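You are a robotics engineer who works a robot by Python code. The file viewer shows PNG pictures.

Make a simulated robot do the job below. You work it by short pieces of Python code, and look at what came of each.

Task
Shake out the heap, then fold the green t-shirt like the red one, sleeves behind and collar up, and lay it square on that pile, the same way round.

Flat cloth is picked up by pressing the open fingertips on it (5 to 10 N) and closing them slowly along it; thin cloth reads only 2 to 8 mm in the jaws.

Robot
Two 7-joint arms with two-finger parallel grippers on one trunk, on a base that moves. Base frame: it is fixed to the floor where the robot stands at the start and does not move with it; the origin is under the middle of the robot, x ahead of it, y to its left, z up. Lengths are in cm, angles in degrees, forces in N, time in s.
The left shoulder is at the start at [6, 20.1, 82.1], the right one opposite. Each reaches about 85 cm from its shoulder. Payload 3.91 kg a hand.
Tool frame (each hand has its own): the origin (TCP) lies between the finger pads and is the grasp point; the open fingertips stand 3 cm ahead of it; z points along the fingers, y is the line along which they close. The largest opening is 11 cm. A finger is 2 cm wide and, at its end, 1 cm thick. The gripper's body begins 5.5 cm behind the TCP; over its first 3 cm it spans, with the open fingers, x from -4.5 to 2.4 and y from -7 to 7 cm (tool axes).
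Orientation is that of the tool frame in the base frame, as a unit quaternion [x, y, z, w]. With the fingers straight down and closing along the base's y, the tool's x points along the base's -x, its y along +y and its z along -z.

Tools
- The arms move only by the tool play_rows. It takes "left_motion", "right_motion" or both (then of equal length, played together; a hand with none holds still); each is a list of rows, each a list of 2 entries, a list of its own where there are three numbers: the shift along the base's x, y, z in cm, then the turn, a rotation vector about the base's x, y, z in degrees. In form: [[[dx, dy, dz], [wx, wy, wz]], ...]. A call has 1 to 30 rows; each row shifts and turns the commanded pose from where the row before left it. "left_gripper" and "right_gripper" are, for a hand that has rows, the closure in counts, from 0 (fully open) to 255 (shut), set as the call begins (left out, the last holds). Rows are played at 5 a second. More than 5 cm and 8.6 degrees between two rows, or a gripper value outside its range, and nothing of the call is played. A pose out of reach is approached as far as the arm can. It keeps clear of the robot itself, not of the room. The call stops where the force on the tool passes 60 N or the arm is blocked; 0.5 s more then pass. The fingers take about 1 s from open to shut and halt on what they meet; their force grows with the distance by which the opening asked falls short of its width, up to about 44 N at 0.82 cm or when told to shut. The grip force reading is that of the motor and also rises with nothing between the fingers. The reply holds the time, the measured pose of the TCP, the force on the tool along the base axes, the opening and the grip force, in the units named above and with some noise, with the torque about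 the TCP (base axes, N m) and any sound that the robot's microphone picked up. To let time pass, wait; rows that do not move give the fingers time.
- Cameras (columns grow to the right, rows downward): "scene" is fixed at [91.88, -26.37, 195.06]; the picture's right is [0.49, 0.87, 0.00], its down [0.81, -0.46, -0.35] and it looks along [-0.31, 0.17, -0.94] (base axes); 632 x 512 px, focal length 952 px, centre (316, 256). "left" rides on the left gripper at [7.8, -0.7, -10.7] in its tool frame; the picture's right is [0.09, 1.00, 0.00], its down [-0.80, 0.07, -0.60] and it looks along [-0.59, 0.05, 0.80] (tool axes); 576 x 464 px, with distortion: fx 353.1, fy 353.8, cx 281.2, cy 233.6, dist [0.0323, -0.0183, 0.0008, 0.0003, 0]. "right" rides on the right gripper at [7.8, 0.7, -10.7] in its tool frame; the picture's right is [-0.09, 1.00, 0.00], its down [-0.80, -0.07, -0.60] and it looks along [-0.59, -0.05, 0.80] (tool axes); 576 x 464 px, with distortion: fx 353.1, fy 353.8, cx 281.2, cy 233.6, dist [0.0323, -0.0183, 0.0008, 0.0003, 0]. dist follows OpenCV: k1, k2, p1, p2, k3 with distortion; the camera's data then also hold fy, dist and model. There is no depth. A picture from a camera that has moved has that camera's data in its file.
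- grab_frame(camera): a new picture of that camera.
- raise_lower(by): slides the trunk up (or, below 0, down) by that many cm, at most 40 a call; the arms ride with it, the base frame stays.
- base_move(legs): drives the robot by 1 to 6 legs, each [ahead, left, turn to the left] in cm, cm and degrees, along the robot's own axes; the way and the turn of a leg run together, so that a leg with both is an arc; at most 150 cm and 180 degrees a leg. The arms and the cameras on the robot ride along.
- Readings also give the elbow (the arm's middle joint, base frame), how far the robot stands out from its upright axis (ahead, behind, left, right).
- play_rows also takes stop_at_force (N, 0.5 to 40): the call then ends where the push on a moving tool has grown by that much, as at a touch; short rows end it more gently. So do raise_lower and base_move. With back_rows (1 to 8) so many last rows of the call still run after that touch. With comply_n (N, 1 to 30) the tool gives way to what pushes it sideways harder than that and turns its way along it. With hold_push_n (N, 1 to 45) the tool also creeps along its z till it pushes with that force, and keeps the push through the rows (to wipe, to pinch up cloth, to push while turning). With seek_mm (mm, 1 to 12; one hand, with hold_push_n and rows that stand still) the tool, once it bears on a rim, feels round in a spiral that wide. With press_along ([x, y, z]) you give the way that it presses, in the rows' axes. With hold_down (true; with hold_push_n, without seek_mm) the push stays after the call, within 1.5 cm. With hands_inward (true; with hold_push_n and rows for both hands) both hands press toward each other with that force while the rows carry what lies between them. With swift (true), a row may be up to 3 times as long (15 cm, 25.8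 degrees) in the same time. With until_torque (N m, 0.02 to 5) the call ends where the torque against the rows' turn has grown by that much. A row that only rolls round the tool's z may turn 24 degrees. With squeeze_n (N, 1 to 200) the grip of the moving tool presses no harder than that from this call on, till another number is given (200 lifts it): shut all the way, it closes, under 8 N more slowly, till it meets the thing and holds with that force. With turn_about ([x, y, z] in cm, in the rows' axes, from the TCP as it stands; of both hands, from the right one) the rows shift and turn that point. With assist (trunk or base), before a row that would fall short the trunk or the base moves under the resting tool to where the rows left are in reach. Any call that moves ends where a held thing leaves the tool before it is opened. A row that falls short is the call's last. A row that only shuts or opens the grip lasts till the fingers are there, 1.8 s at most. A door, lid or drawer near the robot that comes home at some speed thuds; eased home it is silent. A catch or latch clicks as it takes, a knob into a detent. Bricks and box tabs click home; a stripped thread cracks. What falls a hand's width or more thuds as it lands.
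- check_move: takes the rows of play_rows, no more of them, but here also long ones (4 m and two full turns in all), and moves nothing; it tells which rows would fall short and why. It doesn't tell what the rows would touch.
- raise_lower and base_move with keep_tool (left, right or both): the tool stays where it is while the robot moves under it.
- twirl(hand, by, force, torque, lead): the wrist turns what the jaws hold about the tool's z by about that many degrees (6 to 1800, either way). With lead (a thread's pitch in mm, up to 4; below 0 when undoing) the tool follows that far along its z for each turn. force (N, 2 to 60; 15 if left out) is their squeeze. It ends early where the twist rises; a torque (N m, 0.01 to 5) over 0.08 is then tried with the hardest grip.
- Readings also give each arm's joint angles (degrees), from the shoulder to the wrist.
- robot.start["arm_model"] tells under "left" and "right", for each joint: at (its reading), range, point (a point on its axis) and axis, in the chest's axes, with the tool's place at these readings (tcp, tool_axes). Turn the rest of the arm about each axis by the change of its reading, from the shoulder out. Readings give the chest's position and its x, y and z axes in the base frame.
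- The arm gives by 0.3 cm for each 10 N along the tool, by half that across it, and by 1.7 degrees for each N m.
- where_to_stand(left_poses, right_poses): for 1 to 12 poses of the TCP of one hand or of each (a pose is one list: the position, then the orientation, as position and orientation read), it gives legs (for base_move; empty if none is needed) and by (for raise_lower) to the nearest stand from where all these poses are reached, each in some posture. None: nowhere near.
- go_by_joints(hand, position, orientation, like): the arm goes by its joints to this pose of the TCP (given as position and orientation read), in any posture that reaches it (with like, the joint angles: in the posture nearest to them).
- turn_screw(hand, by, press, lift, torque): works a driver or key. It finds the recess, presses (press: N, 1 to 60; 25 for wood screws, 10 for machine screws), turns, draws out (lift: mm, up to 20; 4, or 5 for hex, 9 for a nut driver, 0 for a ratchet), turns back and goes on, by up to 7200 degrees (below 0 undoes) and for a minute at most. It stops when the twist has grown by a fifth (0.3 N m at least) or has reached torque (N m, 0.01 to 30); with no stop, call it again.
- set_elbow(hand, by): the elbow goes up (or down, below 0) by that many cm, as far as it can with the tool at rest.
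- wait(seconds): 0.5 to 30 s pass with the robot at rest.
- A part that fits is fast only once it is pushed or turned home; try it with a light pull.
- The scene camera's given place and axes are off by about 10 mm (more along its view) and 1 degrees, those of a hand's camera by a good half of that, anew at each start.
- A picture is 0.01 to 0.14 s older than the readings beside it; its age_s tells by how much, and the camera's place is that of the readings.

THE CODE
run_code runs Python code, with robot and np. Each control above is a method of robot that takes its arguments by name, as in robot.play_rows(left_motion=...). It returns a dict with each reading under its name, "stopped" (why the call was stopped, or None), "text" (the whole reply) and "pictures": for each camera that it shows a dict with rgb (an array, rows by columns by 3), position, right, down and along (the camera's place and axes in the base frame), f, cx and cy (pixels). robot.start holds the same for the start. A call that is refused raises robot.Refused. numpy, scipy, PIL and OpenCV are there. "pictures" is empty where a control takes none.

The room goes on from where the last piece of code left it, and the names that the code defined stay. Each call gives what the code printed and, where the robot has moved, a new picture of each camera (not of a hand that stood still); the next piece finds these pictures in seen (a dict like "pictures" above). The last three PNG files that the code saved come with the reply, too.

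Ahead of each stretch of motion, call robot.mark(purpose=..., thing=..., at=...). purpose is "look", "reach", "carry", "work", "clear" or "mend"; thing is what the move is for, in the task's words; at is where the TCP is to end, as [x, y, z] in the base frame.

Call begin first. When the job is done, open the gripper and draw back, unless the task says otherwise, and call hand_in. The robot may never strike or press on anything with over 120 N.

Request:
begin()

```text
The code runs in /workdir/runs/start0.
clock: 0.0
left_position: [43.79, 8.24, 104.05]
left_orientation: [0.0, 1.0, 0.0, -0.001]
left_ft_force: [0.0, 0.0, 0.0]
left_torque: [0.0, 0.0, 0.0]
left_opening: 11.02
left_gripper_force: 0.1
left_joint angles: [-32.4, 26.1, 3.4, 53.7, -19.0, 111.2, 30.4]
left_elbow: [18.6, 23.0, 113.3]
right_position: [34.39, -28.34, 101.18]
right_orientation: [0.0, 1.0, 0.0, -0.001]
right_ft_force: [0.0, 0.0, 0.0]
right_torque: [0.0, 0.0, 0.0]
right_opening: 11.02
right_gripper_force: 0.0
right_joint angles: [-4.1, -2.9, 7.3, 81.2, -20.0, 104.8, 6.7]
right_elbow: [4.3, -31.8, 113.8]
trunk travel left (down, up): [-26.5, 32.5]
robot x, y, heading: [-0.03, -0.05, 0.2]
stands out: [49.0, 29.0, 31.0, 38.0]
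chest position: [0.11, -0.04, 82.08]
chest axes: [[1.0, 0.0, -0.0014], [0.0, 1.0, 0.0005], [0.0014, -0.0005, 1.0]]
at 0 s; pictures: scene, right, left
```

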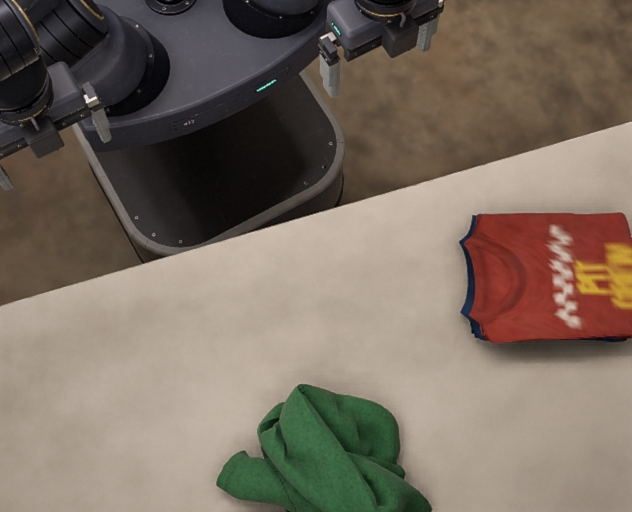

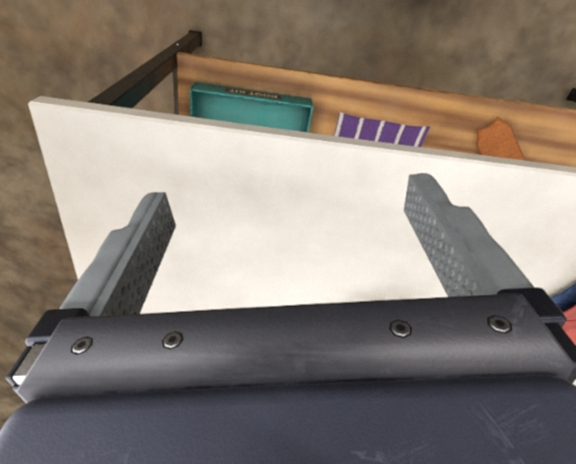

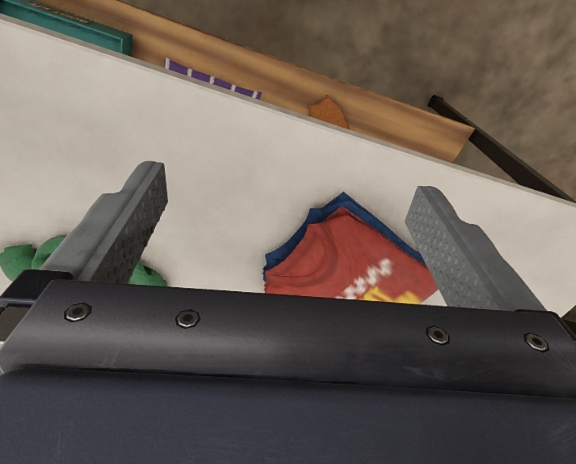

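```python
import numpy as np, cv2, json
from PIL import Image
from scipy.spatial.transform import Rotation as R
S=robot.start
print(S.keys())
for k,p in S['pictures'].items():
    print(k,{a:b for a,b in p.items() if a!='rgb'})
print(S['arm_model'])
def save(p,name,s=2,crop=None):
    im=p['rgb'] if isinstance(p,dict) else p
    if crop: im=im[crop[1]:crop[3],crop[0]:crop[2]]
    im=cv2.resize(np.ascontiguousarray(im),None,fx=s,fy=s,interpolation=cv2.INTER_CUBIC)
    Image.fromarray(im).save(name)
for k,p in S['pictures'].items(): save(p,f'{k}0.png')
```

```text
dict_keys(['stopped', 'text', 'clock', 'left_position', 'left_orientation', 'left_ft_force', 'left_torque', 'left_opening', 'left_gripper_force', 'left_joint angles', 'left_elbow', 'right_position', 'right_orientation', 'right_ft_force', 'right_torque', 'right_opening', 'right_gripper_force', 'right_joint angles', 'right_elbow', 'trunk travel left (down, up)', 'robot x, y, heading', 'stands out', 'chest position', 'chest axes', 'pictures', 'arm_model'])
scene {'position': array([ 91.88, -26.37, 195.06]), 'right': array([0.4949, 0.869 , 0.    ]), 'down': array([ 0.8133, -0.4632, -0.3523]), 'along': array([-0.3061,  0.1743, -0.9359]), 'f': 951.9, 'cx': 316.0, 'cy': 256.0, 'age_s': 0.027}
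right {'position': array([ 26.81, -27.68, 111.86]), 'right': array([0.0877, 0.9961, 0.0016]), 'down': array([ 0.8024, -0.0716,  0.5926]), 'along': array([ 0.5904, -0.0507, -0.8055]), 'f': 353.1, 'cx': 281.2, 'cy': 233.6, 'fy': 353.8, 'dist': array([ 0.0323, -0.0183,  0.0008,  0.0003,  0.    ]), 'model': 'radial', 'age_s': 0.042}
left {'position': array([ 36.08,   7.49, 114.73]), 'right': array([-0.0879,  0.9962,  0.0024]), 'down': array([0.8025, 0.0695, 0.5927]), 'along': array([ 0.5903,  0.054 , -0.8054]), 'f': 353.1, 'cx': 281.2, 'cy': 233.6, 'fy': 353.8, 'dist': array([ 0.0323, -0.0183,  0.0008,  0.0003,  0.    ]), 'model': 'radial', 'age_s': 0.029}
{'left': {'at': [-32.44, 26.14, 3.44, 53.65, -19.03, 111.2, 30.43], 'range': [[-129.0, 129.0], [-84.0, 118.0], [-147.0, 147.0], [2.0, 152.0], [-164.0, 164.0], [-115.0, 115.0], [-172.0, 172.0]], 'point': [[5.91, 14.65, -15.1], [5.89, 20.18, 0.02], [9.65, 21.06, 9.4], [18.42, 23.1, 31.28], [26.44, 18.38, 34.9], [43.48, 8.36, 42.61], [43.49, 8.36, 35.61]], 'axis': [[-0.0013, 0.3434, 0.9392], [0.5368, 0.7927, -0.2891], [-0.3706, -0.0863, -0.9248], [0.5812, 0.7551, -0.3034], [-0.8032, 0.4724, -0.3631], [0.5068, 0.8621, 0.0004], [-0.0016, 0.0005, 1.0]], 'slides': [False, False, False, False, False, False, False], 'tcp': [43.51, 8.35, 22.11], 'tool_axes': [[-1.0, 0.0004, -0.0016], [0.0004, 1.0, -0.0005], [0.0016, -0.0005, -1.0]]}, 'right': {'at': [-4.11, -2.9, 7.28, 81.23, -19.99, 104.83, 6.74], 'range': [[-129.0, 129.0], [-84.0, 118.0], [-147.0, 147.0], [2.0, 152.0], [-164.0, 164.0], [-115.0, 115.0], [-172.0, 172.0]], 'point': [[5.91, -14.59, -15.08], [5.89, -20.1, 0.04], [5.37, -23.6, 9.54], [4.14, -31.78, 31.71], [13.72, -30.64, 34.28], [34.08, -28.23, 39.75], [34.09, -28.23, 32.75]], 'axis': [[0.0013, 0.3424, -0.9396], [-0.0722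, 0.9371, 0.3415], [-0.0517, -0.3454, 0.937], [-0.1978, 0.9232, 0.3294], [0.9596, 0.1137, 0.2575], [-0.1174, 0.9931, -0.001], [0.0017, -0.0008, -1.0]], 'slides': [False, False, False, False, False, False, False], 'tcp': [34.12, -28.24, 19.25], 'tool_axes': [[-1.0, 0.0, -0.0017], [0.0, 1.0, -0.0008], [0.0017, -0.0008, -1.0]]}}
at 0 s; pictures: scene0.png, right0.png, left0.png
```

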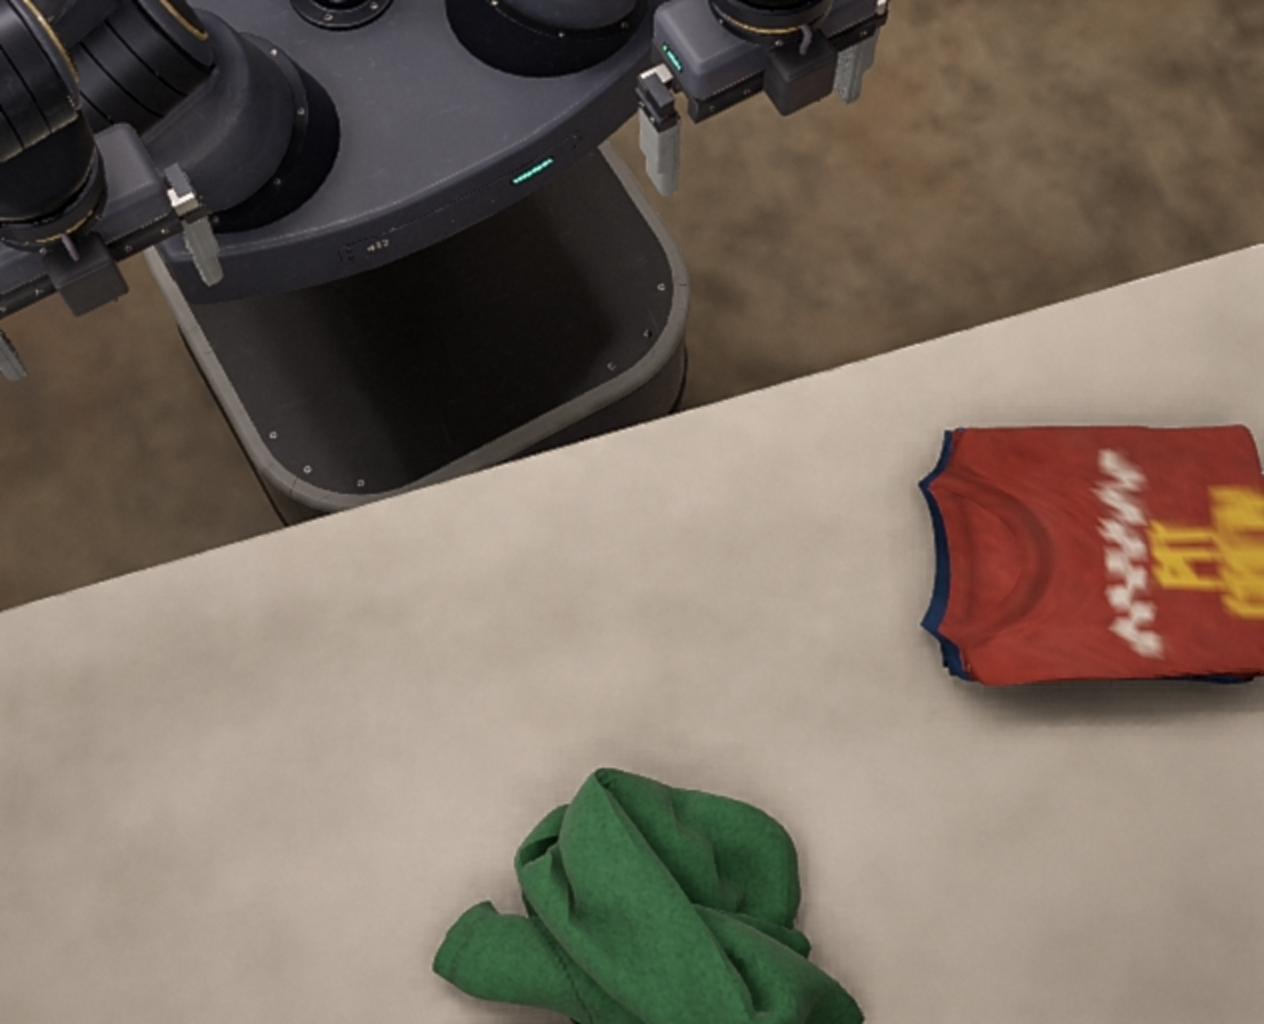

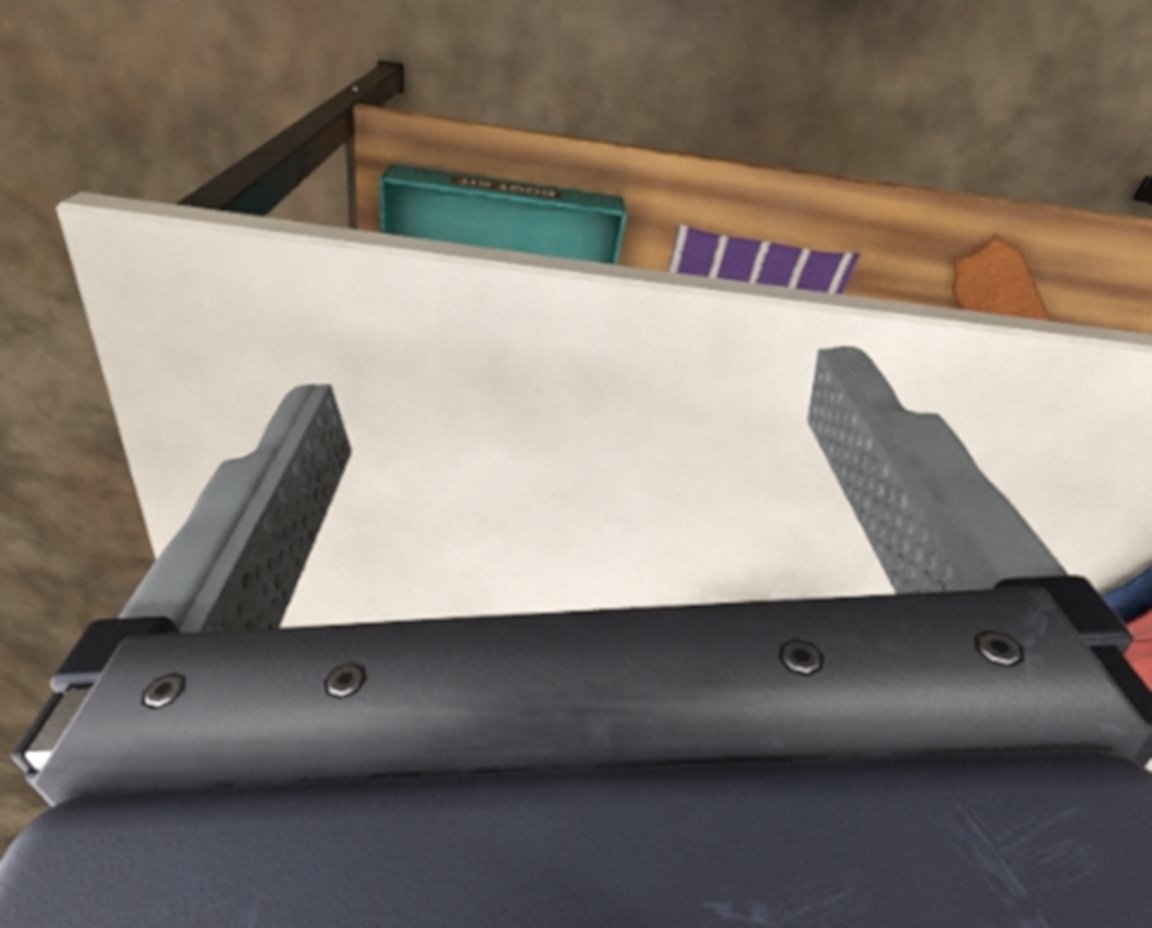

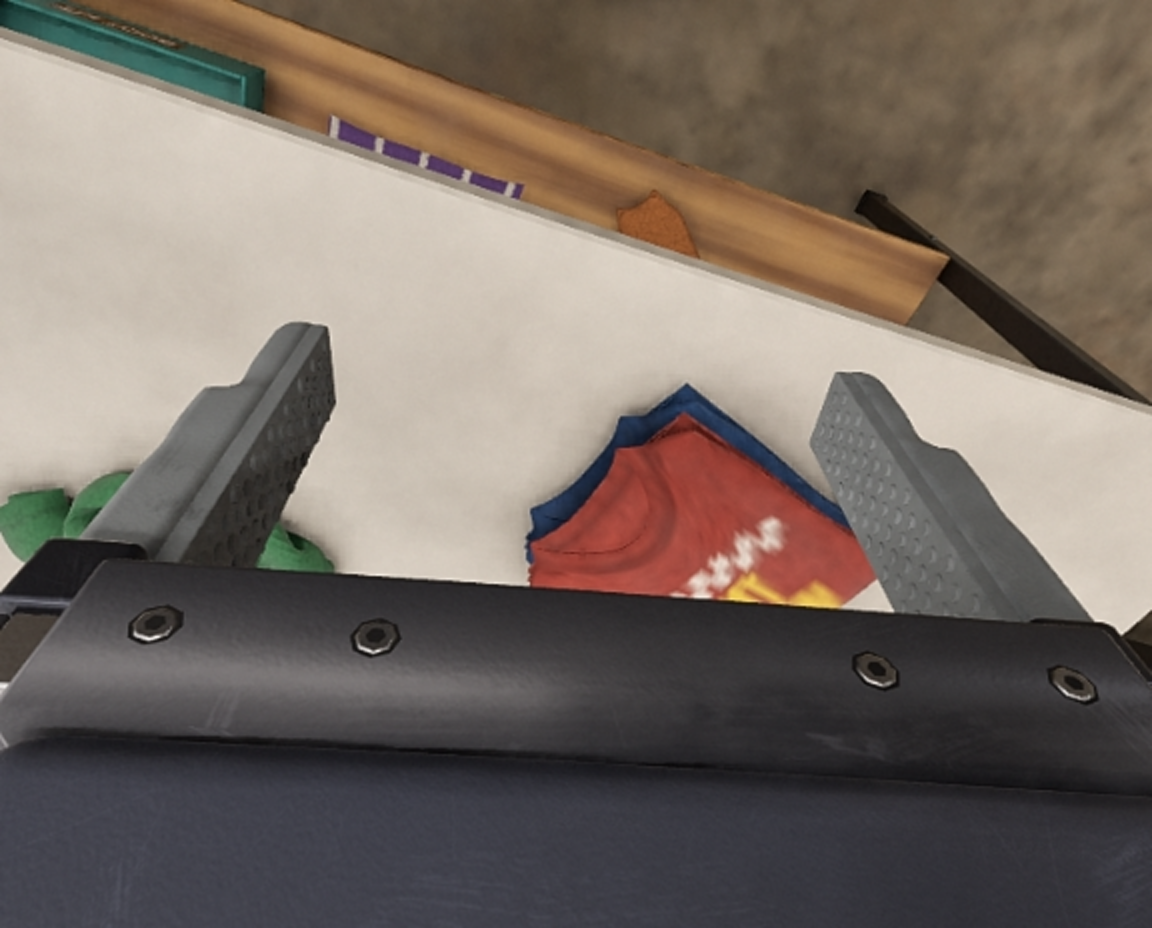

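```python
def ray(p,u,v):
    if 'dist' in p:
        K=np.array([[p['f'],0,p['cx']],[0,p['fy'],p['cy']],[0,0,1]])
        x,y=cv2.undistortPoints(np.array([[[u,v]]],float),K,np.array(p['dist']))[0,0]
    else: x,y=(u-p['cx'])/p['f'],(v-p['cy'])/p['f']
    d=x*np.array(p['right'])+y*np.array(p['down'])+np.array(p['along'])
    return np.array(p['position'],float),d/np.linalg.norm(d)
def onz(p,u,v,z):
    o,d=ray(p,u,v); return o+d*(z-o[2])/d[2]
def proj(p,X):
    X=np.atleast_2d(X).astype(float)-p['position']
    c=np.stack([X@p['right'],X@p['down'],X@p['along']],1)
    x,y=c[:,0]/c[:,2],c[:,1]/c[:,2]
    if 'dist' in p:
        k1,k2,p1,p2,k3=p['dist']; r2=np.minimum(x*x+y*y,2.5)
        f=1+k1*r2+k2*r2**2
        x,y=x*f+2*p1*x*y+p2*(r2+2*x*x),y*f+p1*(r2+2*y*y)+2*p2*x*y
    uv=np.stack([x*p['f']+p['cx'],y*p.get('fy',p['f'])+p['cy']],1)
    uv[c[:,2]<=0]=-1e4
    return uv
def tri(*obs):
    A=np.zeros((3,3));b=np.zeros(3);rs=[]
    for p,u,v in obs:
        o,d=ray(p,u,v);M=np.eye(3)-np.outer(d,d);A+=M;b+=M@o;rs.append((o,M))
    X=np.linalg.solve(A,b)
    return X.round(2),[round(float(np.linalg.norm(M@(X-o))),2) for o,M in rs]
P0=S['pictures'];sc,lc,rc=P0['scene'],P0['left'],P0['right']
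print(tri((sc,481,215),(lc,343,208)))
print(tri((sc,465,242.5),(lc,308.5,225)))
print(tri((sc,469,315),(lc,265.5,271.5)))
print(tri((sc,461,241.5),(lc,310,208.5)))
print(tri((sc,461,312.5),(lc,265.5,253.5)))
print(tri((sc,243.5,451),(lc,32,245)))
for z in [66,68,70,72,74,76]:
    print(z,[onz(sc,*a,z)[:2].round(1) for a in [(0,305),(632,121.5)]],[onz(lc,*a,z)[:2].round(1) for a in [(0,19),(575,206)]],[onz(rc,*a,z)[:2].round(1) for a in [(29,103),(575,173),(77,277)]])
```

```text
(array([59.14, 17.63, 77.02]), [0.21, 0.21])
(array([61.59, 13.45, 77.72]), [0.12, 0.12])
(array([70.24,  8.49, 77.53]), [0.15, 0.15])
(array([60.59, 13.75, 75.39]), [0.22, 0.22])
(array([68.97,  8.4 , 75.13]), [0.22, 0.22])
(array([ 70.61, -24.91,  74.61]), [0.16, 0.16])
66 [array([ 33.9, -45. ]), array([54.5, 50.6])] [array([ 43.5, -24.8]), array([62.2, 57.2])] [array([ 37.4, -60.3]), array([53.5, 11.8]), array([ 66.6, -67. ])]
68 [array([ 34.8, -44.8]), array([55.1, 49.4])] [array([ 43.2, -23.5]), array([61.2, 55.1])] [array([ 36.9, -58.9]), array([52.3, 10.1]), array([ 64.9, -65.3])]
70 [array([ 35.7, -44.5]), array([55.6, 48.2])] [array([ 42.9, -22.2]), array([60.1, 53.1])] [array([ 36.4, -57.5]), array([51.2,  8.4]), array([ 63.1, -63.6])]
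72 [array([ 36.6, -44.2]), array([56.2, 47. ])] [array([ 42.6, -20.9]), array([59. , 51.1])] [array([ 36., -56.]), array([50. ,  6.6]), array([ 61.4, -61.9])]
74 [array([ 37.5, -43.9]), array([56.8, 45.8])] [array([ 42.3, -19.5]), array([57.9, 49. ])] [array([ 35.5, -54.6]), array([48.8,  4.9]), array([ 59.7, -60.2])]
76 [array([ 38.4, -43.6]), array([57.4, 44.6])] [array([ 42. , -18.2]), array([56.9, 47. ])] [array([ 35.1, -53.2]), array([47.7,  3.2]), array([ 57.9, -58.5])]
at 0 s; pictures: none, as the robot has not moved
```

```python
ZT=73.0
def ortho(p,z,xr=(30,105),yr=(-60,50),s=10,grid=True,name=None,marks=()):
    # image: up = +x, left = +y
    xs=np.arange(xr[1],xr[0],-1/s); ys=np.arange(yr[1],yr[0],-1/s)
    Y,X=np.meshgrid(ys,xs)
    uv=proj(p,np.stack([X.ravel(),Y.ravel(),np.full(X.size,z)],1)).astype(np.float32)
    im=cv2.remap(np.ascontiguousarray(p['rgb']),uv[:,0].reshape(X.shape),uv[:,1].reshape(X.shape),cv2.INTER_CUBIC)
    if grid:
        ov=im.copy()
        st=10 if s<14 else 5
        for x in range(int(np.ceil(xr[0]/st))*st,int(xr[1])+1,st):
            r=int((xr[1]-x)*s);cv2.line(ov,(0,r),(im.shape[1],r),(255,255,0),1)
        for y in range(int(np.ceil(yr[0]/st))*st,int(yr[1])+1,st):
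            c=int((yr[1]-y)*s);cv2.line(ov,(c,0),(c,im.shape[0]),(255,255,0),1)
        im=cv2.addWeighted(ov,0.3,im,0.7,0)
        for x in range(int(np.ceil(xr[0]/st))*st,int(xr[1])+1,st):
            cv2.putText(im,str(x),(2,int((xr[1]-x)*s)-2),0,0.5,(0,120,255),1)
        for y in range(int(np.ceil(yr[0]/st))*st,int(yr[1])+1,st):
            cv2.putText(im,str(y),(int((yr[1]-y)*s)+2,14),0,0.5,(0,120,255),1)
    for m in marks:
        cv2.circle(im,(int((yr[1]-m[1])*s),int((xr[1]-m[0])*s)),4,(255,0,255),-1)
    if name: Image.fromarray(im).save(name)
    return im
ortho(sc,74,name='o.png');
ortho(sc,77.5,xr=(50,90),yr=(0,45),s=22,name='o2.png');
save(sc,'h.png',5,(200,370,450,512))
```

```text
at 0 s; pictures: o.png, o2.png, h.png
```

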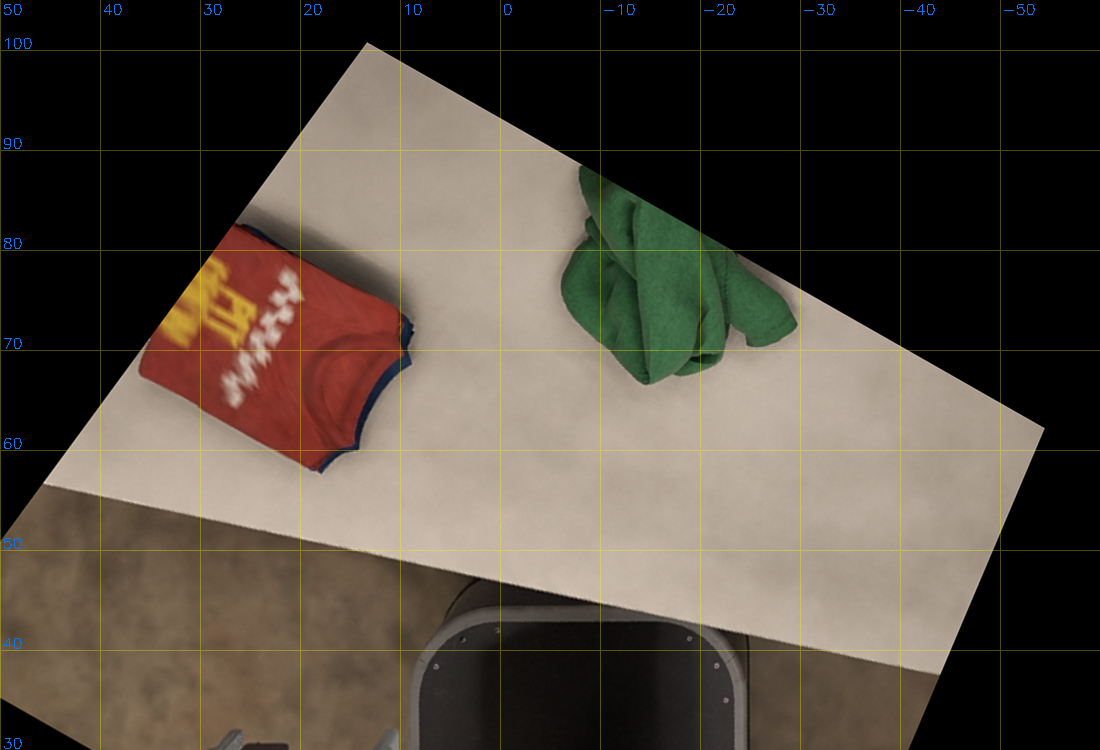

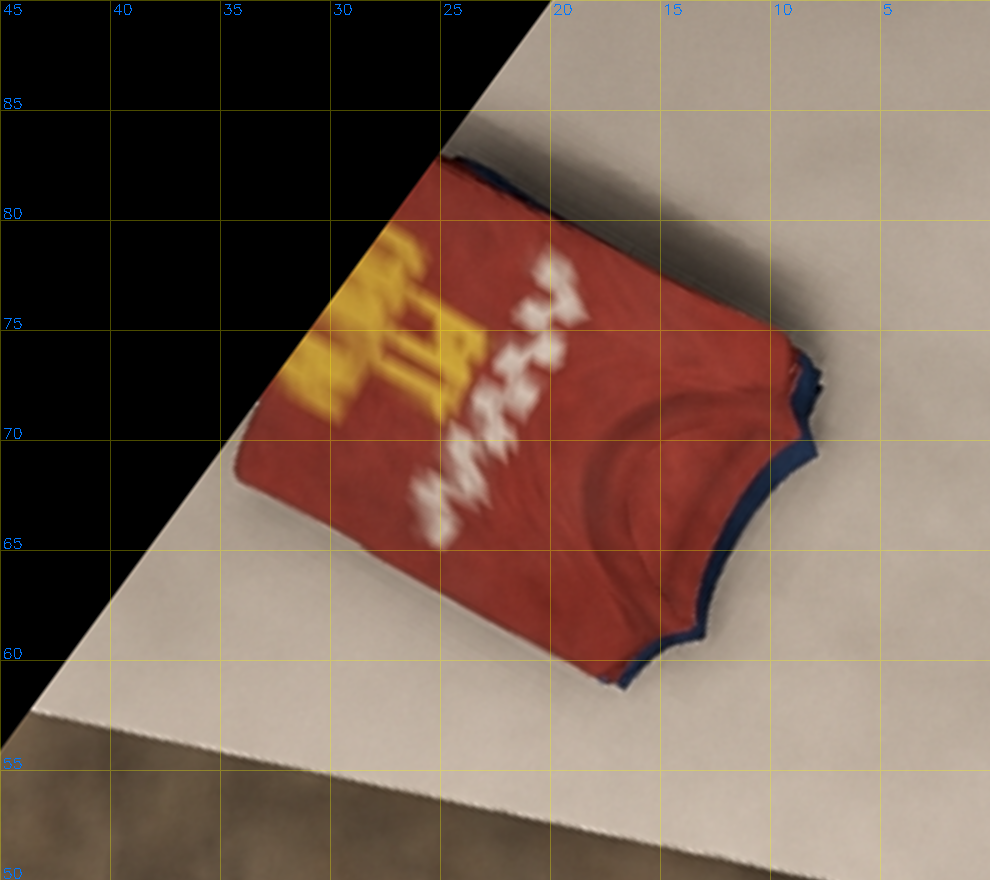

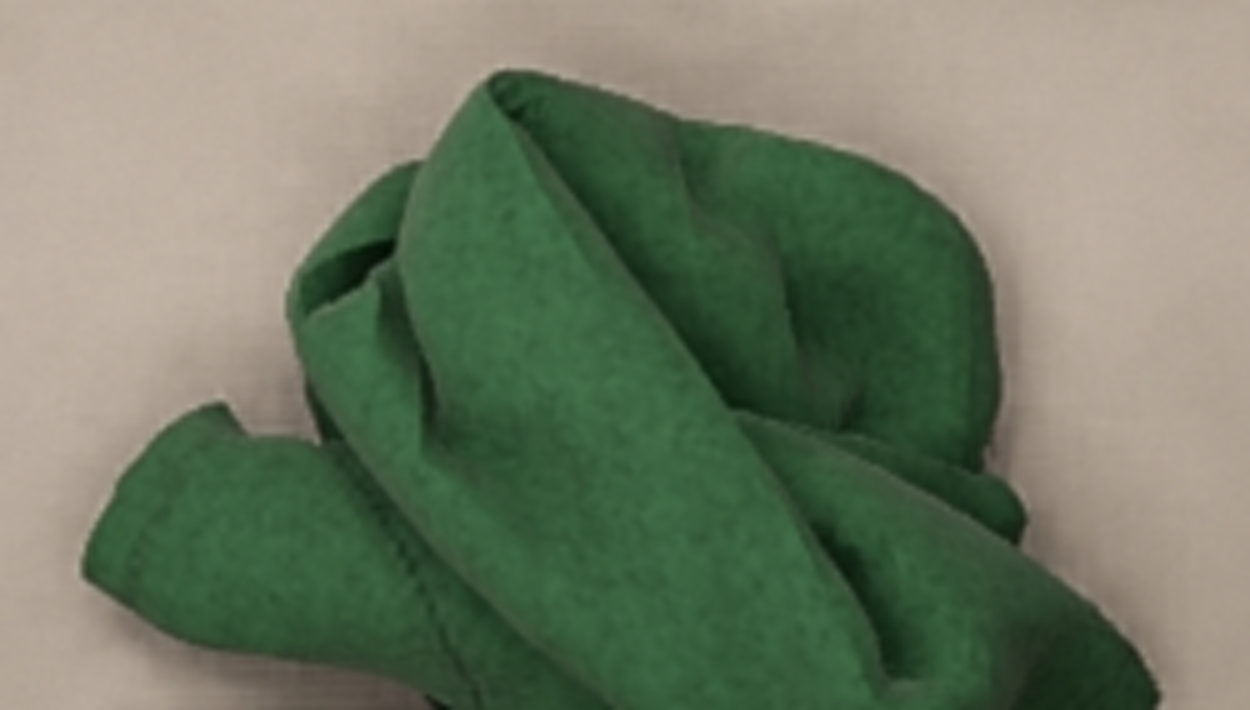

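```python
for z in [20,25,30]: print('base',z,[onz(sc,*a,z).round(1) for a in [(170,252),(325,195),(340,140),(125,228)]])
for z in [60,65,70]: print('chest',z,[onz(sc,*a,z).round(1) for a in [(265,78),(190,112),(110,128)]])
print('leg foot R',onz(rc,197,32,0),'leg foot L',onz(lc,438,96,0))
print('shelf thing',tri((rc,498,118),(lc,327,95)), tri((rc,340,112.5),(lc,165,58)))
for z in [15,20,25]: print(onz(rc,178,52,z),onz(lc,473,129,z))
print('table left end',onz(lc,563,317,73),onz(lc,575,303,73))
q=[0,1,0,0]
print(robot.where_to_stand(left_poses=[[85,-10,76]+q,[60,17,80]+q,[55,-5,76]+q,[60,-5,125]+q],right_poses=[[82,-25,76]+q,[74,9,80]+q,[50,-35,76]+q,[60,-30,125]+q]))
```

```text
base 20 [array([ 19.7, -18.3,  20. ]), array([24.1, 14.3, 20. ]), array([14.9, 23.2, 20. ]), array([ 10.7, -23.8,  20. ])]
base 25 [array([ 21.7, -18.6,  25. ]), array([26.1, 13.1, 25. ]), array([17.1, 21.7, 25. ]), array([ 13. , -23.9,  25. ])]
base 30 [array([ 23.8, -18.8,  30. ]), array([28., 12., 30.]), array([19.3, 20.3, 30. ]), array([ 15.3, -24. ,  30. ])]
chest 60 [array([16.6,  6.9, 60. ]), array([16.2, -6.6, 60. ]), array([ 12.4, -19. ,  60. ])]
chest 65 [array([19.4,  5.7, 65. ]), array([19. , -7.3, 65. ]), array([ 15.4, -19.3,  65. ])]
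chest 70 [array([22.2,  4.4, 70. ]), array([21.8, -8. , 70. ]), array([ 18.3, -19.5,  70. ])]
leg foot R [ 38.18847272 -51.7860755    0.        ] leg foot L [62.94850492 59.21004292  0.        ]
shelf thing (array([58.32, 20.23, 29.26]), [0.32, 0.32]) (array([ 53.64, -16.28,  29.58]), [0.22, 0.22])
[ 40.46011296 -54.18370534  15.        ] [67.46321489 65.58071022 15.        ]
[ 39.75548189 -52.81556032  20.        ] [65.88980594 62.66831124 20.        ]
[ 39.05085083 -51.4474153   25.        ] [64.31639699 59.75591225 25.        ]
table left end [80.3883737  60.97810448 73.        ] [76.8276946  61.03188373 73.        ]
{'stopped': None, 'text': 'legs: [[30.0, -7.5, 0.0], [0.0, 0.0, -15.0]]\nby: 20.0', 'legs': [[30.0, -7.5, 0.0], [0.0, 0.0, -15.0]], 'by': 20.0, 'pictures': {}}
at 0 s; pictures: scene
```

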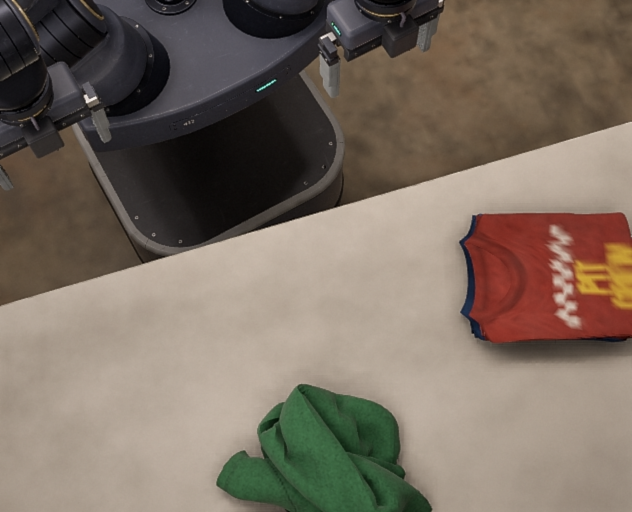

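```python
ST={}
def upd(r,show=True):
    global ST
    ST.update({k:v for k,v in r.items() if k not in('pictures','text')})
    if show:
        print('t',r.get('clock'),'stopped',r.get('stopped'))
        for h in('left','right'):
            print(' ',h,r[h+'_position'],r[h+'_orientation'],'F',r[h+'_ft_force'],'open',r[h+'_opening'],'g',r[h+'_gripper_force'],'J',r[h+'_joint angles'])
        extra=[l for l in r['text'].split('\n') if not l.startswith(('left_','right_','clock','chest','stands','trunk','robot x'))]
        if extra: print(' ',extra)
    return r
robot.mark(purpose='reach',thing='green t-shirt heap',at=[41,-40,121])
upd(robot.raise_lower(by=20),False)
r=upd(robot.base_move(legs=[[12.5,-5.3,-12.2]]))
print(r['text'])
```

```text
t 4.7 stopped None
  left [56.19, -7.85, 123.98] [0.108, 0.994, 0.001, -0.002] F [0.1, -0.1, -0.4] open 11.02 g 0.1 J [-32.6, 26.1, 3.1, 53.8, -18.9, 111.1, 30.3]
  right [39.17, -41.63, 121.13] [0.108, 0.994, 0.001, -0.002] F [0.1, 0.0, 0.0] open 11.02 g 0.0 J [-4.3, -2.9, 7.0, 81.2, -20.0, 104.8, 6.7]
clock: 4.7
left_position: [56.19, -7.85, 123.98]
left_orientation: [0.108, 0.994, 0.001, -0.002]
left_ft_force: [0.1, -0.1, -0.4]
left_torque: [0.01, 0.02, 0.01]
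left_opening: 11.02
left_gripper_force: 0.1
left_joint angles: [-32.6, 26.1, 3.1, 53.8, -18.9, 111.1, 30.3]
left_elbow: [34.6, 12.0, 133.4]
right_position: [39.17, -41.63, 121.13]
right_orientation: [0.108, 0.994, 0.001, -0.002]
right_ft_force: [0.1, 0.0, 0.0]
right_torque: [-0.01, 0.01, -0.01]
right_opening: 11.02
right_gripper_force: 0.0
right_joint angles: [-4.3, -2.9, 7.0, 81.2, -20.0, 104.8, 6.7]
right_elbow: [9.0, -38.5, 133.8]
trunk travel left (down, up): [-46.5, 12.5]
robot x, y, heading: [11.66, -6.09, -12.3]
stands out: [49.0, 29.0, 31.0, 38.0]
chest position: [11.74, -6.6, 102.09]
chest axes: [[0.9768, -0.2141, -0.0018], [0.2141, 0.9768, 0.0007], [0.0016, -0.001, 1.0]]
at 5 s; pictures: scene, right, left
```

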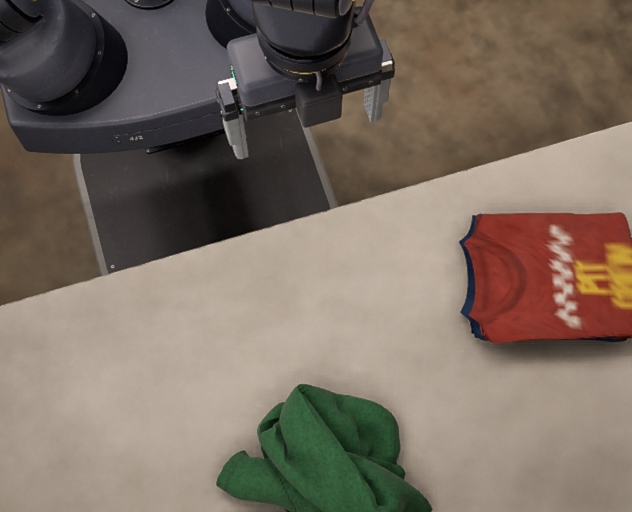

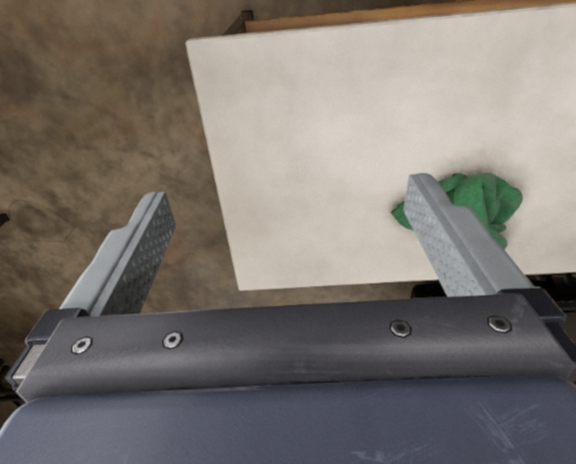

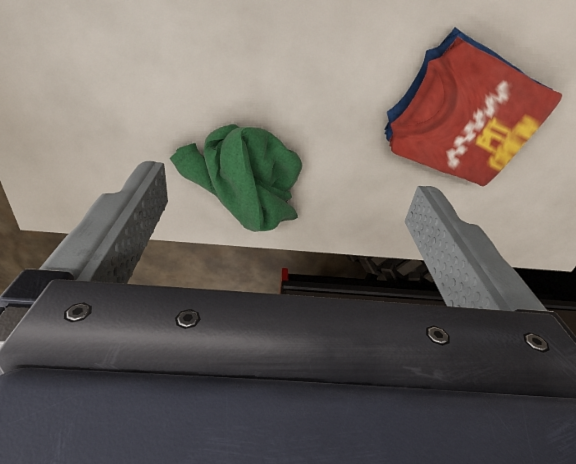

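```python
P1=dict(seen);l1=P1['left'];r1=P1['right']
save(l1,'h.png',7,(160,110,320,240))
save(l1,'p.png',6,(375,20,570,195))
ortho(l1,74,xr=(40,115),yr=(-75,50),s=9,name='o.png');
print([onz(r1,*a,73).round(1) for a in [(187,41),(238,290)]],[onz(l1,*a,73).round(1) for a in [(18,230),(570,270)]])
```

```text
[array([ 35.6, -54.8,  73. ]), array([ 85.6, -66.6,  73. ])] [array([ 85.1, -67.6,  73. ]), array([112.3,  52.4,  73. ])]
at 5 s; pictures: h.png, p.png, o.png
```

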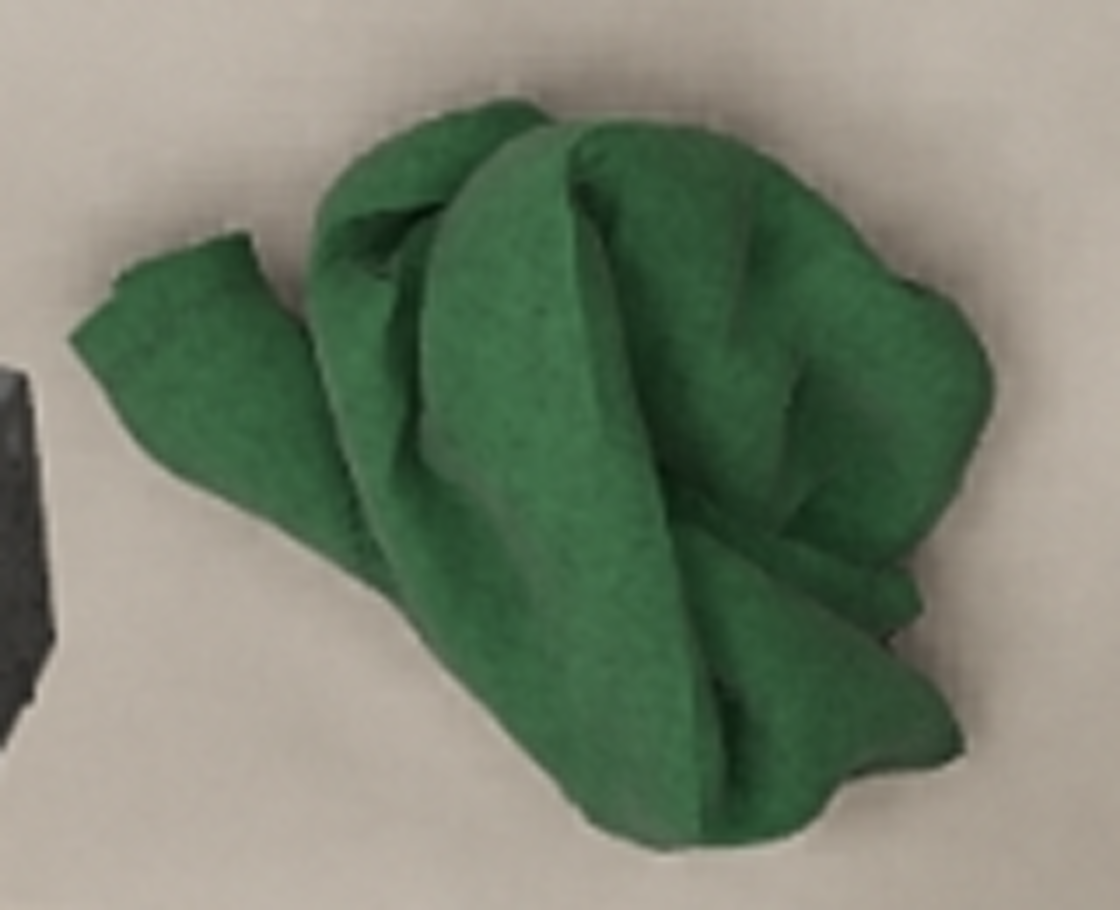

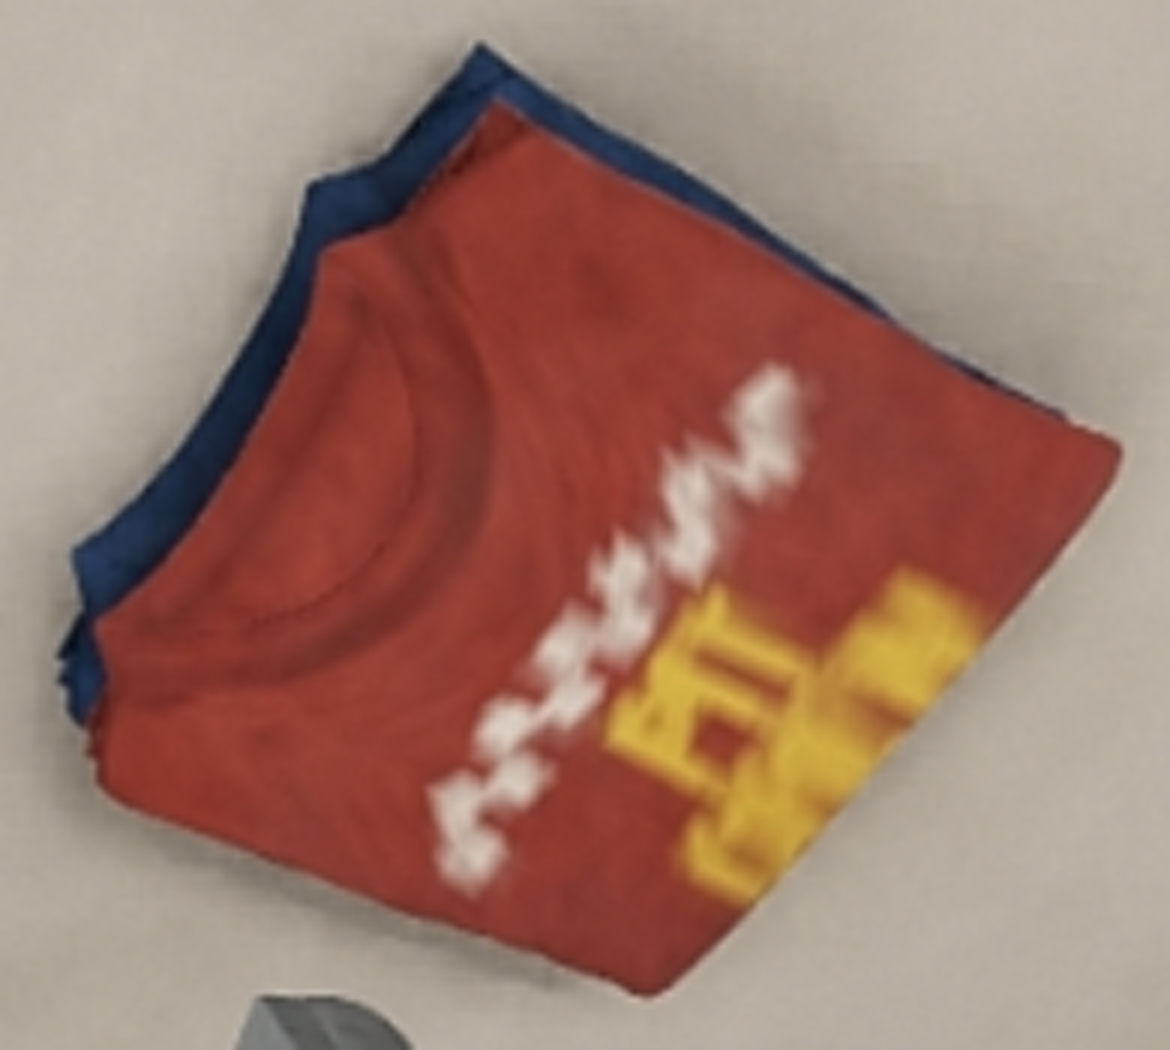

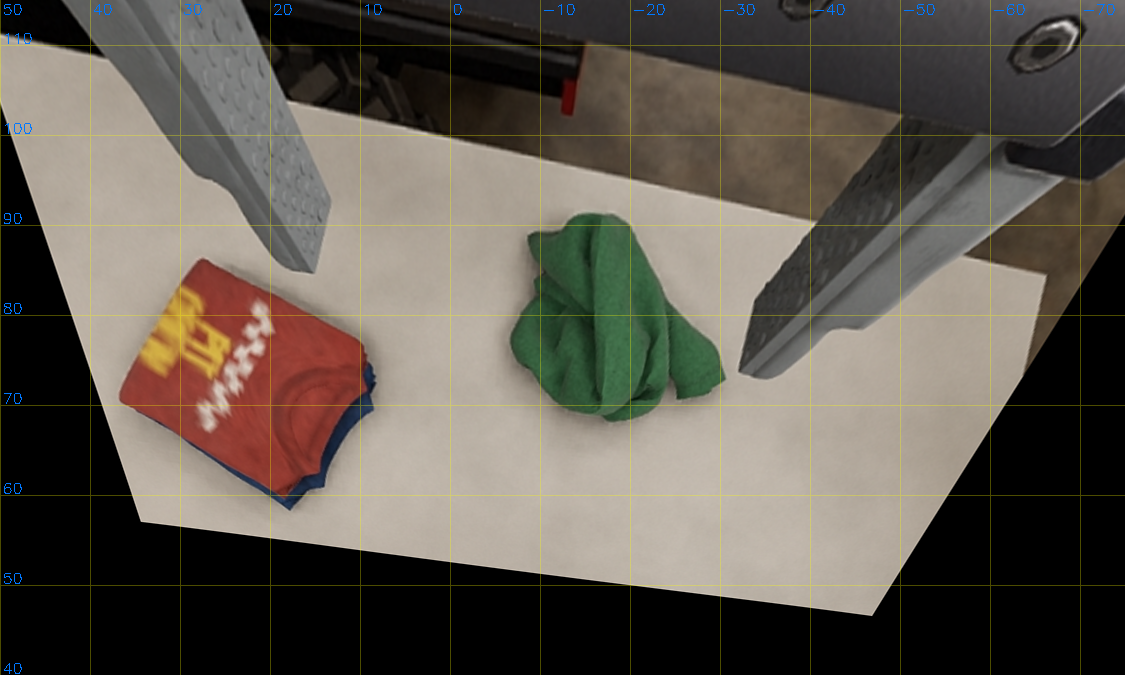

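```python
print('pile')
print(tri((sc,481,215),(l1,375+497/6,20+102/6)))
print(tri((sc,625,213.5),(l1,562,95)))
print(tri((sc,487,341),(l1,391.7,150.8)))
print(tri((sc,465,242.5),(l1,375+322/6,20+252/6)))
print(tri((sc,469,315),(l1,375+97/6,20+625/6)))
print(onz(l1,483.3,186.2,77),onz(l1,483.3,186.2,77.5))
print('sleeve')
print(tri((sc,200+82/5,370+570/5),(l1,160+68/7,110+340/7)))
print(tri((sc,200+225/5,370+402/5),(l1,160+247/7,110+232/7)))
print(tri((sc,200+495/5,370+85/5),(l1,160+573/7,110+150/7)))
print(tri((sc,200+1160/5,370+695/5),(l1,160+965/7,110+748/7)))
print(onz(l1,160+390/7,110+595/7,74),onz(l1,160+250/7,110+450/7,74.5))
# --- kinematic model
AM=S['arm_model']
def fk(h,J):
    m=AM[h];Rm=np.eye(3);t=np.zeros(3);pts=[]
    for i in range(7):
        a=np.array(m['axis'][i]);p=np.array(m['point'][i])
        pts.append(Rm@p+t)
        Ri=R.from_rotvec(a/np.linalg.norm(a)*np.radians(J[i]-m['at'][i])).as_matrix()
        t=Rm@(p-Ri@p)+t;Rm=Rm@Ri
    return Rm@np.array(m['tcp'])+t,Rm@np.array(m['tool_axes']).T,pts
for h in('left','right'):
    p,Rm,pts=fk(h,ST[h+'_joint angles'])
    C=np.array(ST['chest axes']).T
    print(C@p+ST['chest position'],np.linalg.norm(pts[3]-pts[1]),np.linalg.norm(pts[5]-pts[3]))
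```

```text
pile
(array([59.2 , 17.56, 77.04]), [0.26, 0.26])
(array([68.95, 33.8 , 78.56]), [0.22, 0.22])
(array([74.51,  8.41, 78.85]), [0.06, 0.06])
(array([61.73, 13.3 , 78.13]), [0.12, 0.12])
(array([70.34,  8.45, 77.92]), [0.07, 0.07])
[84.55265233 25.92233031 77.        ] [84.24024855 25.63741328 77.5       ]
sleeve
(array([ 72.62, -29.8 ,  75.36]), [0.23, 0.23])
(array([ 70.64, -24.75,  74.6 ]), [0.18, 0.18])
(array([ 67.94, -15.4 ,  79.38]), [0.21, 0.21])
(array([88.37, -8.24, 74.81]), [0.22, 0.22])
[ 81.61439553 -23.99799384  74.        ] [ 76.51372918 -26.51416898  74.5       ]
[ 56.05991604  -7.76635586 124.07157485] 33.804066325223395 31.203206565446425
[ 39.05784343 -41.5636018  121.25600075] 33.80049999376266 31.203328348274354
at 5 s; pictures: none, as the robot has not moved
```

```python
from scipy.spatial.transform import Slerp
from scipy.interpolate import PchipInterpolator, CubicSpline
R0=R.from_quat([0,1,0,0])
def ori(yaw=0,lean=0,roll=0):
    # lean>0: fingers point toward the yaw direction; roll>0: fingers point to the left of it
    return R.from_euler('z',yaw,degrees=True)*R.from_euler('x',roll,degrees=True)*R.from_euler('y',-lean,degrees=True)*R0
def cur(h): return np.array(ST[h+'_position'],float),R.from_quat(ST[h+'_orientation'])
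def cnt(w): return int(np.clip(round(255*(1-w/11.0)),0,255))
def tipTCP(tip,Rm): return np.array(tip,float)-3*Rm.apply([0,0,1])
def plan(paths,v=4.0,w=7.5,n=None,ease=True):
    # paths: {hand:[(pos,rot or None),...]}, all with the same number of waypoints
    P={};Q={}
    for h,wp in paths.items():
        p,q=cur(h);P[h]=[p];Q[h]=[q]
        for a,b in wp:
            P[h].append(np.array(a,float) if a is not None else P[h][-1]);Q[h].append(b if b is not None else Q[h][-1])
    K=len(P[h])
    seg=[max(max(np.linalg.norm(P[h][i+1]-P[h][i])/v,np.degrees((Q[h][i+1]*Q[h][i].inv()).magnitude())/w,1e-3) for h in P) for i in range(K-1)]
    T=np.r_[0,np.cumsum(seg)]
    N=n or max(1,int(np.ceil(T[-1]+(1.2 if ease else 0))))
    while True:
        wts=np.ones(N)
        if ease and N>=4: wts[0]=wts[-1]=0.45; 
        if ease and N>=8: wts[1]=wts[-2]=0.85
        t=np.clip(np.r_[0,np.cumsum(wts)]/wts.sum()*T[-1],0,T[-1])
        out={};ok=True
        for h in P:
            pp=PchipInterpolator(T,np.array(P[h]))(t) if K>2 else np.array([P[h][0]+(P[h][1]-P[h][0])*x/T[-1] for x in t])
            qq=Slerp(T,R.concatenate(Q[h]))(t)
            d=np.diff(pp,axis=0);rv=np.degrees((qq[1:]*qq[:-1].inv()).as_rotvec())
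            if np.linalg.norm(d,axis=1).max()>4.95 or np.linalg.norm(rv,axis=1).max()>8.5: ok=False
            out[h+'_motion']=[[a.round(4).tolist(),b.round(4).tolist()] for a,b in zip(d,rv)]
        if ok: return out
        N+=1
def chk(rows):
    r=robot.check_move(**rows);print('check',len(list(rows.values())[0]),r['text']);return r
def play(rows,show=True,**kw):
    N=len(list(rows.values())[0])
    for i in range(0,N,30):
        r=robot.play_rows(**{k:v[i:i+30] for k,v in rows.items()},**kw)
        upd(r,show and (i+30>=N or r['stopped'] is not None))
        if r['stopped']: break
    return r
Z=[[0,0,0],[0,0,0]]
g1=np.array([77.2,-26.6,73.0]);Rg=ori(37,15)
pre=tipTCP(g1,Rg)-7*Rg.apply([0,0,1])
rows=plan({'right':[(pre+[-8,-4,12],ori(25,12)),(pre,Rg)]})
chk(rows)
```

```text
check 15 every row is in reach
at 5 s; pictures: scene
```

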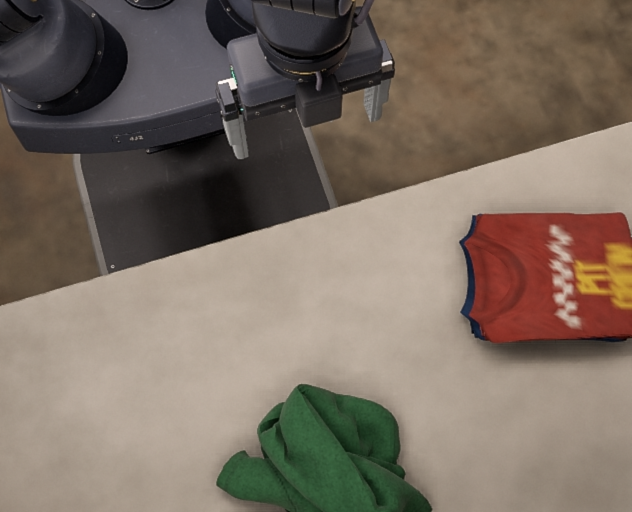

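```python
robot.mark(purpose='reach',thing='sleeve of the green t-shirt',at=tipTCP(g1,Rg).round(1).tolist())
r=play(rows,right_gripper=cnt(5.5))
```

```text
t 8.8 stopped None
  left [56.14, -7.76, 123.97] [0.108, 0.994, 0.0, -0.001] F [-0.1, 0.2, -0.6] open 11.02 g 0.1 J [-32.7, 25.9, 3.1, 54.1, -18.9, 111.0, 30.5]
  right [75.04, -28.11, 82.8] [-0.314, 0.94, 0.042, 0.125] F [0.5, -0.1, 0.3] open 5.51 g 0.0 J [-2.5, 66.3, 12.8, 55.6, -27.1, 52.5, -28.6]
  ["right joints allow a turn about the tool's z of: [230.0, -150.0]"]
at 9 s; pictures: scene, right
```

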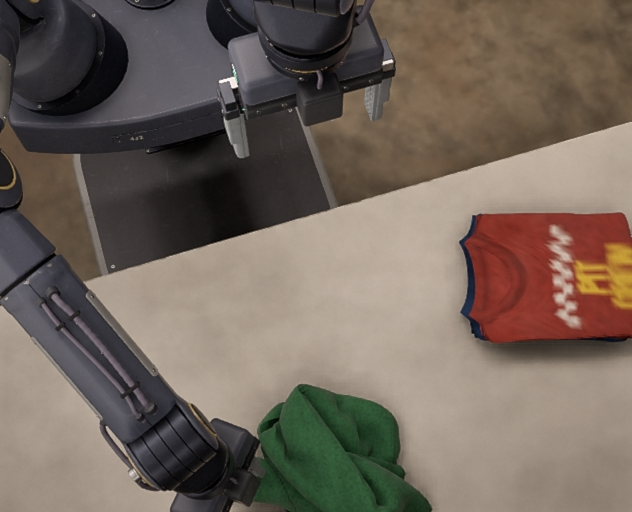

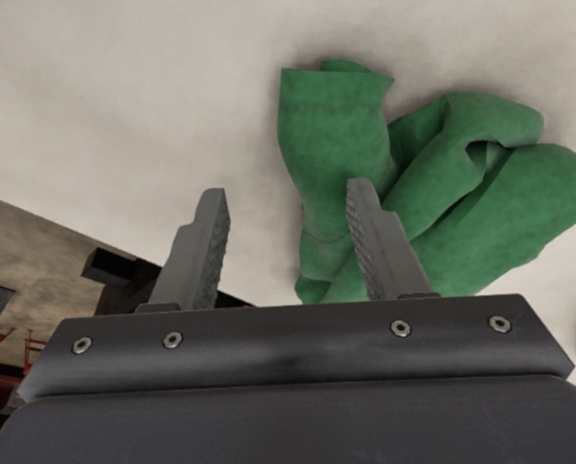

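```python
r2=seen['right']
def overlay(p,pts,name,s=2,crop=None):
    im=cv2.resize(np.ascontiguousarray(p['rgb']),None,fx=s,fy=s,interpolation=cv2.INTER_CUBIC)
    for i,uv in enumerate(proj(p,np.array(pts))):
        c=tuple(((uv+0.5)*s).astype(int).tolist());cv2.circle(im,c,4,(255,0,255),-1);cv2.putText(im,str(i),(c[0]+5,c[1]),0,0.5,(255,255,0),1)
    if crop: im=im[crop[1]*s:crop[3]*s,crop[0]*s:crop[2]*s]
    Image.fromarray(im).save(name)
yv=Rg.apply([0,1,0])
overlay(r2,[g1,g1+2.75*yv,g1-2.75*yv,g1+2.75*yv+[0,0,1.5],[72.62,-29.8,75.36]],'a.png',3,(180,30,576,320))
print(tri((r2,282,68),(sc,200+82/5,370+570/5),(l1,160+68/7,110+340/7)))
print(tri((r2,395,79),(sc,200+225/5,370+402/5),(l1,160+247/7,110+232/7)))
print([onz(r2,*a,74).round(1) for a in [(302,230),(303,205),(280,150),(335,240),(390,150)]])
```

```text
(array([ 72.62, -29.6 ,  75.97]), [0.23, 0.22, 0.39])
(array([ 70.65, -24.6 ,  75.26]), [0.2, 0.2, 0.34])
[array([ 83.4, -20.8,  74. ]), array([ 81.1, -22.4,  74. ]), array([ 77.8, -26.3,  74. ]), array([ 83.1, -17.8,  74. ]), array([ 74.4, -20.6,  74. ])]
at 9 s; pictures: a.png
```

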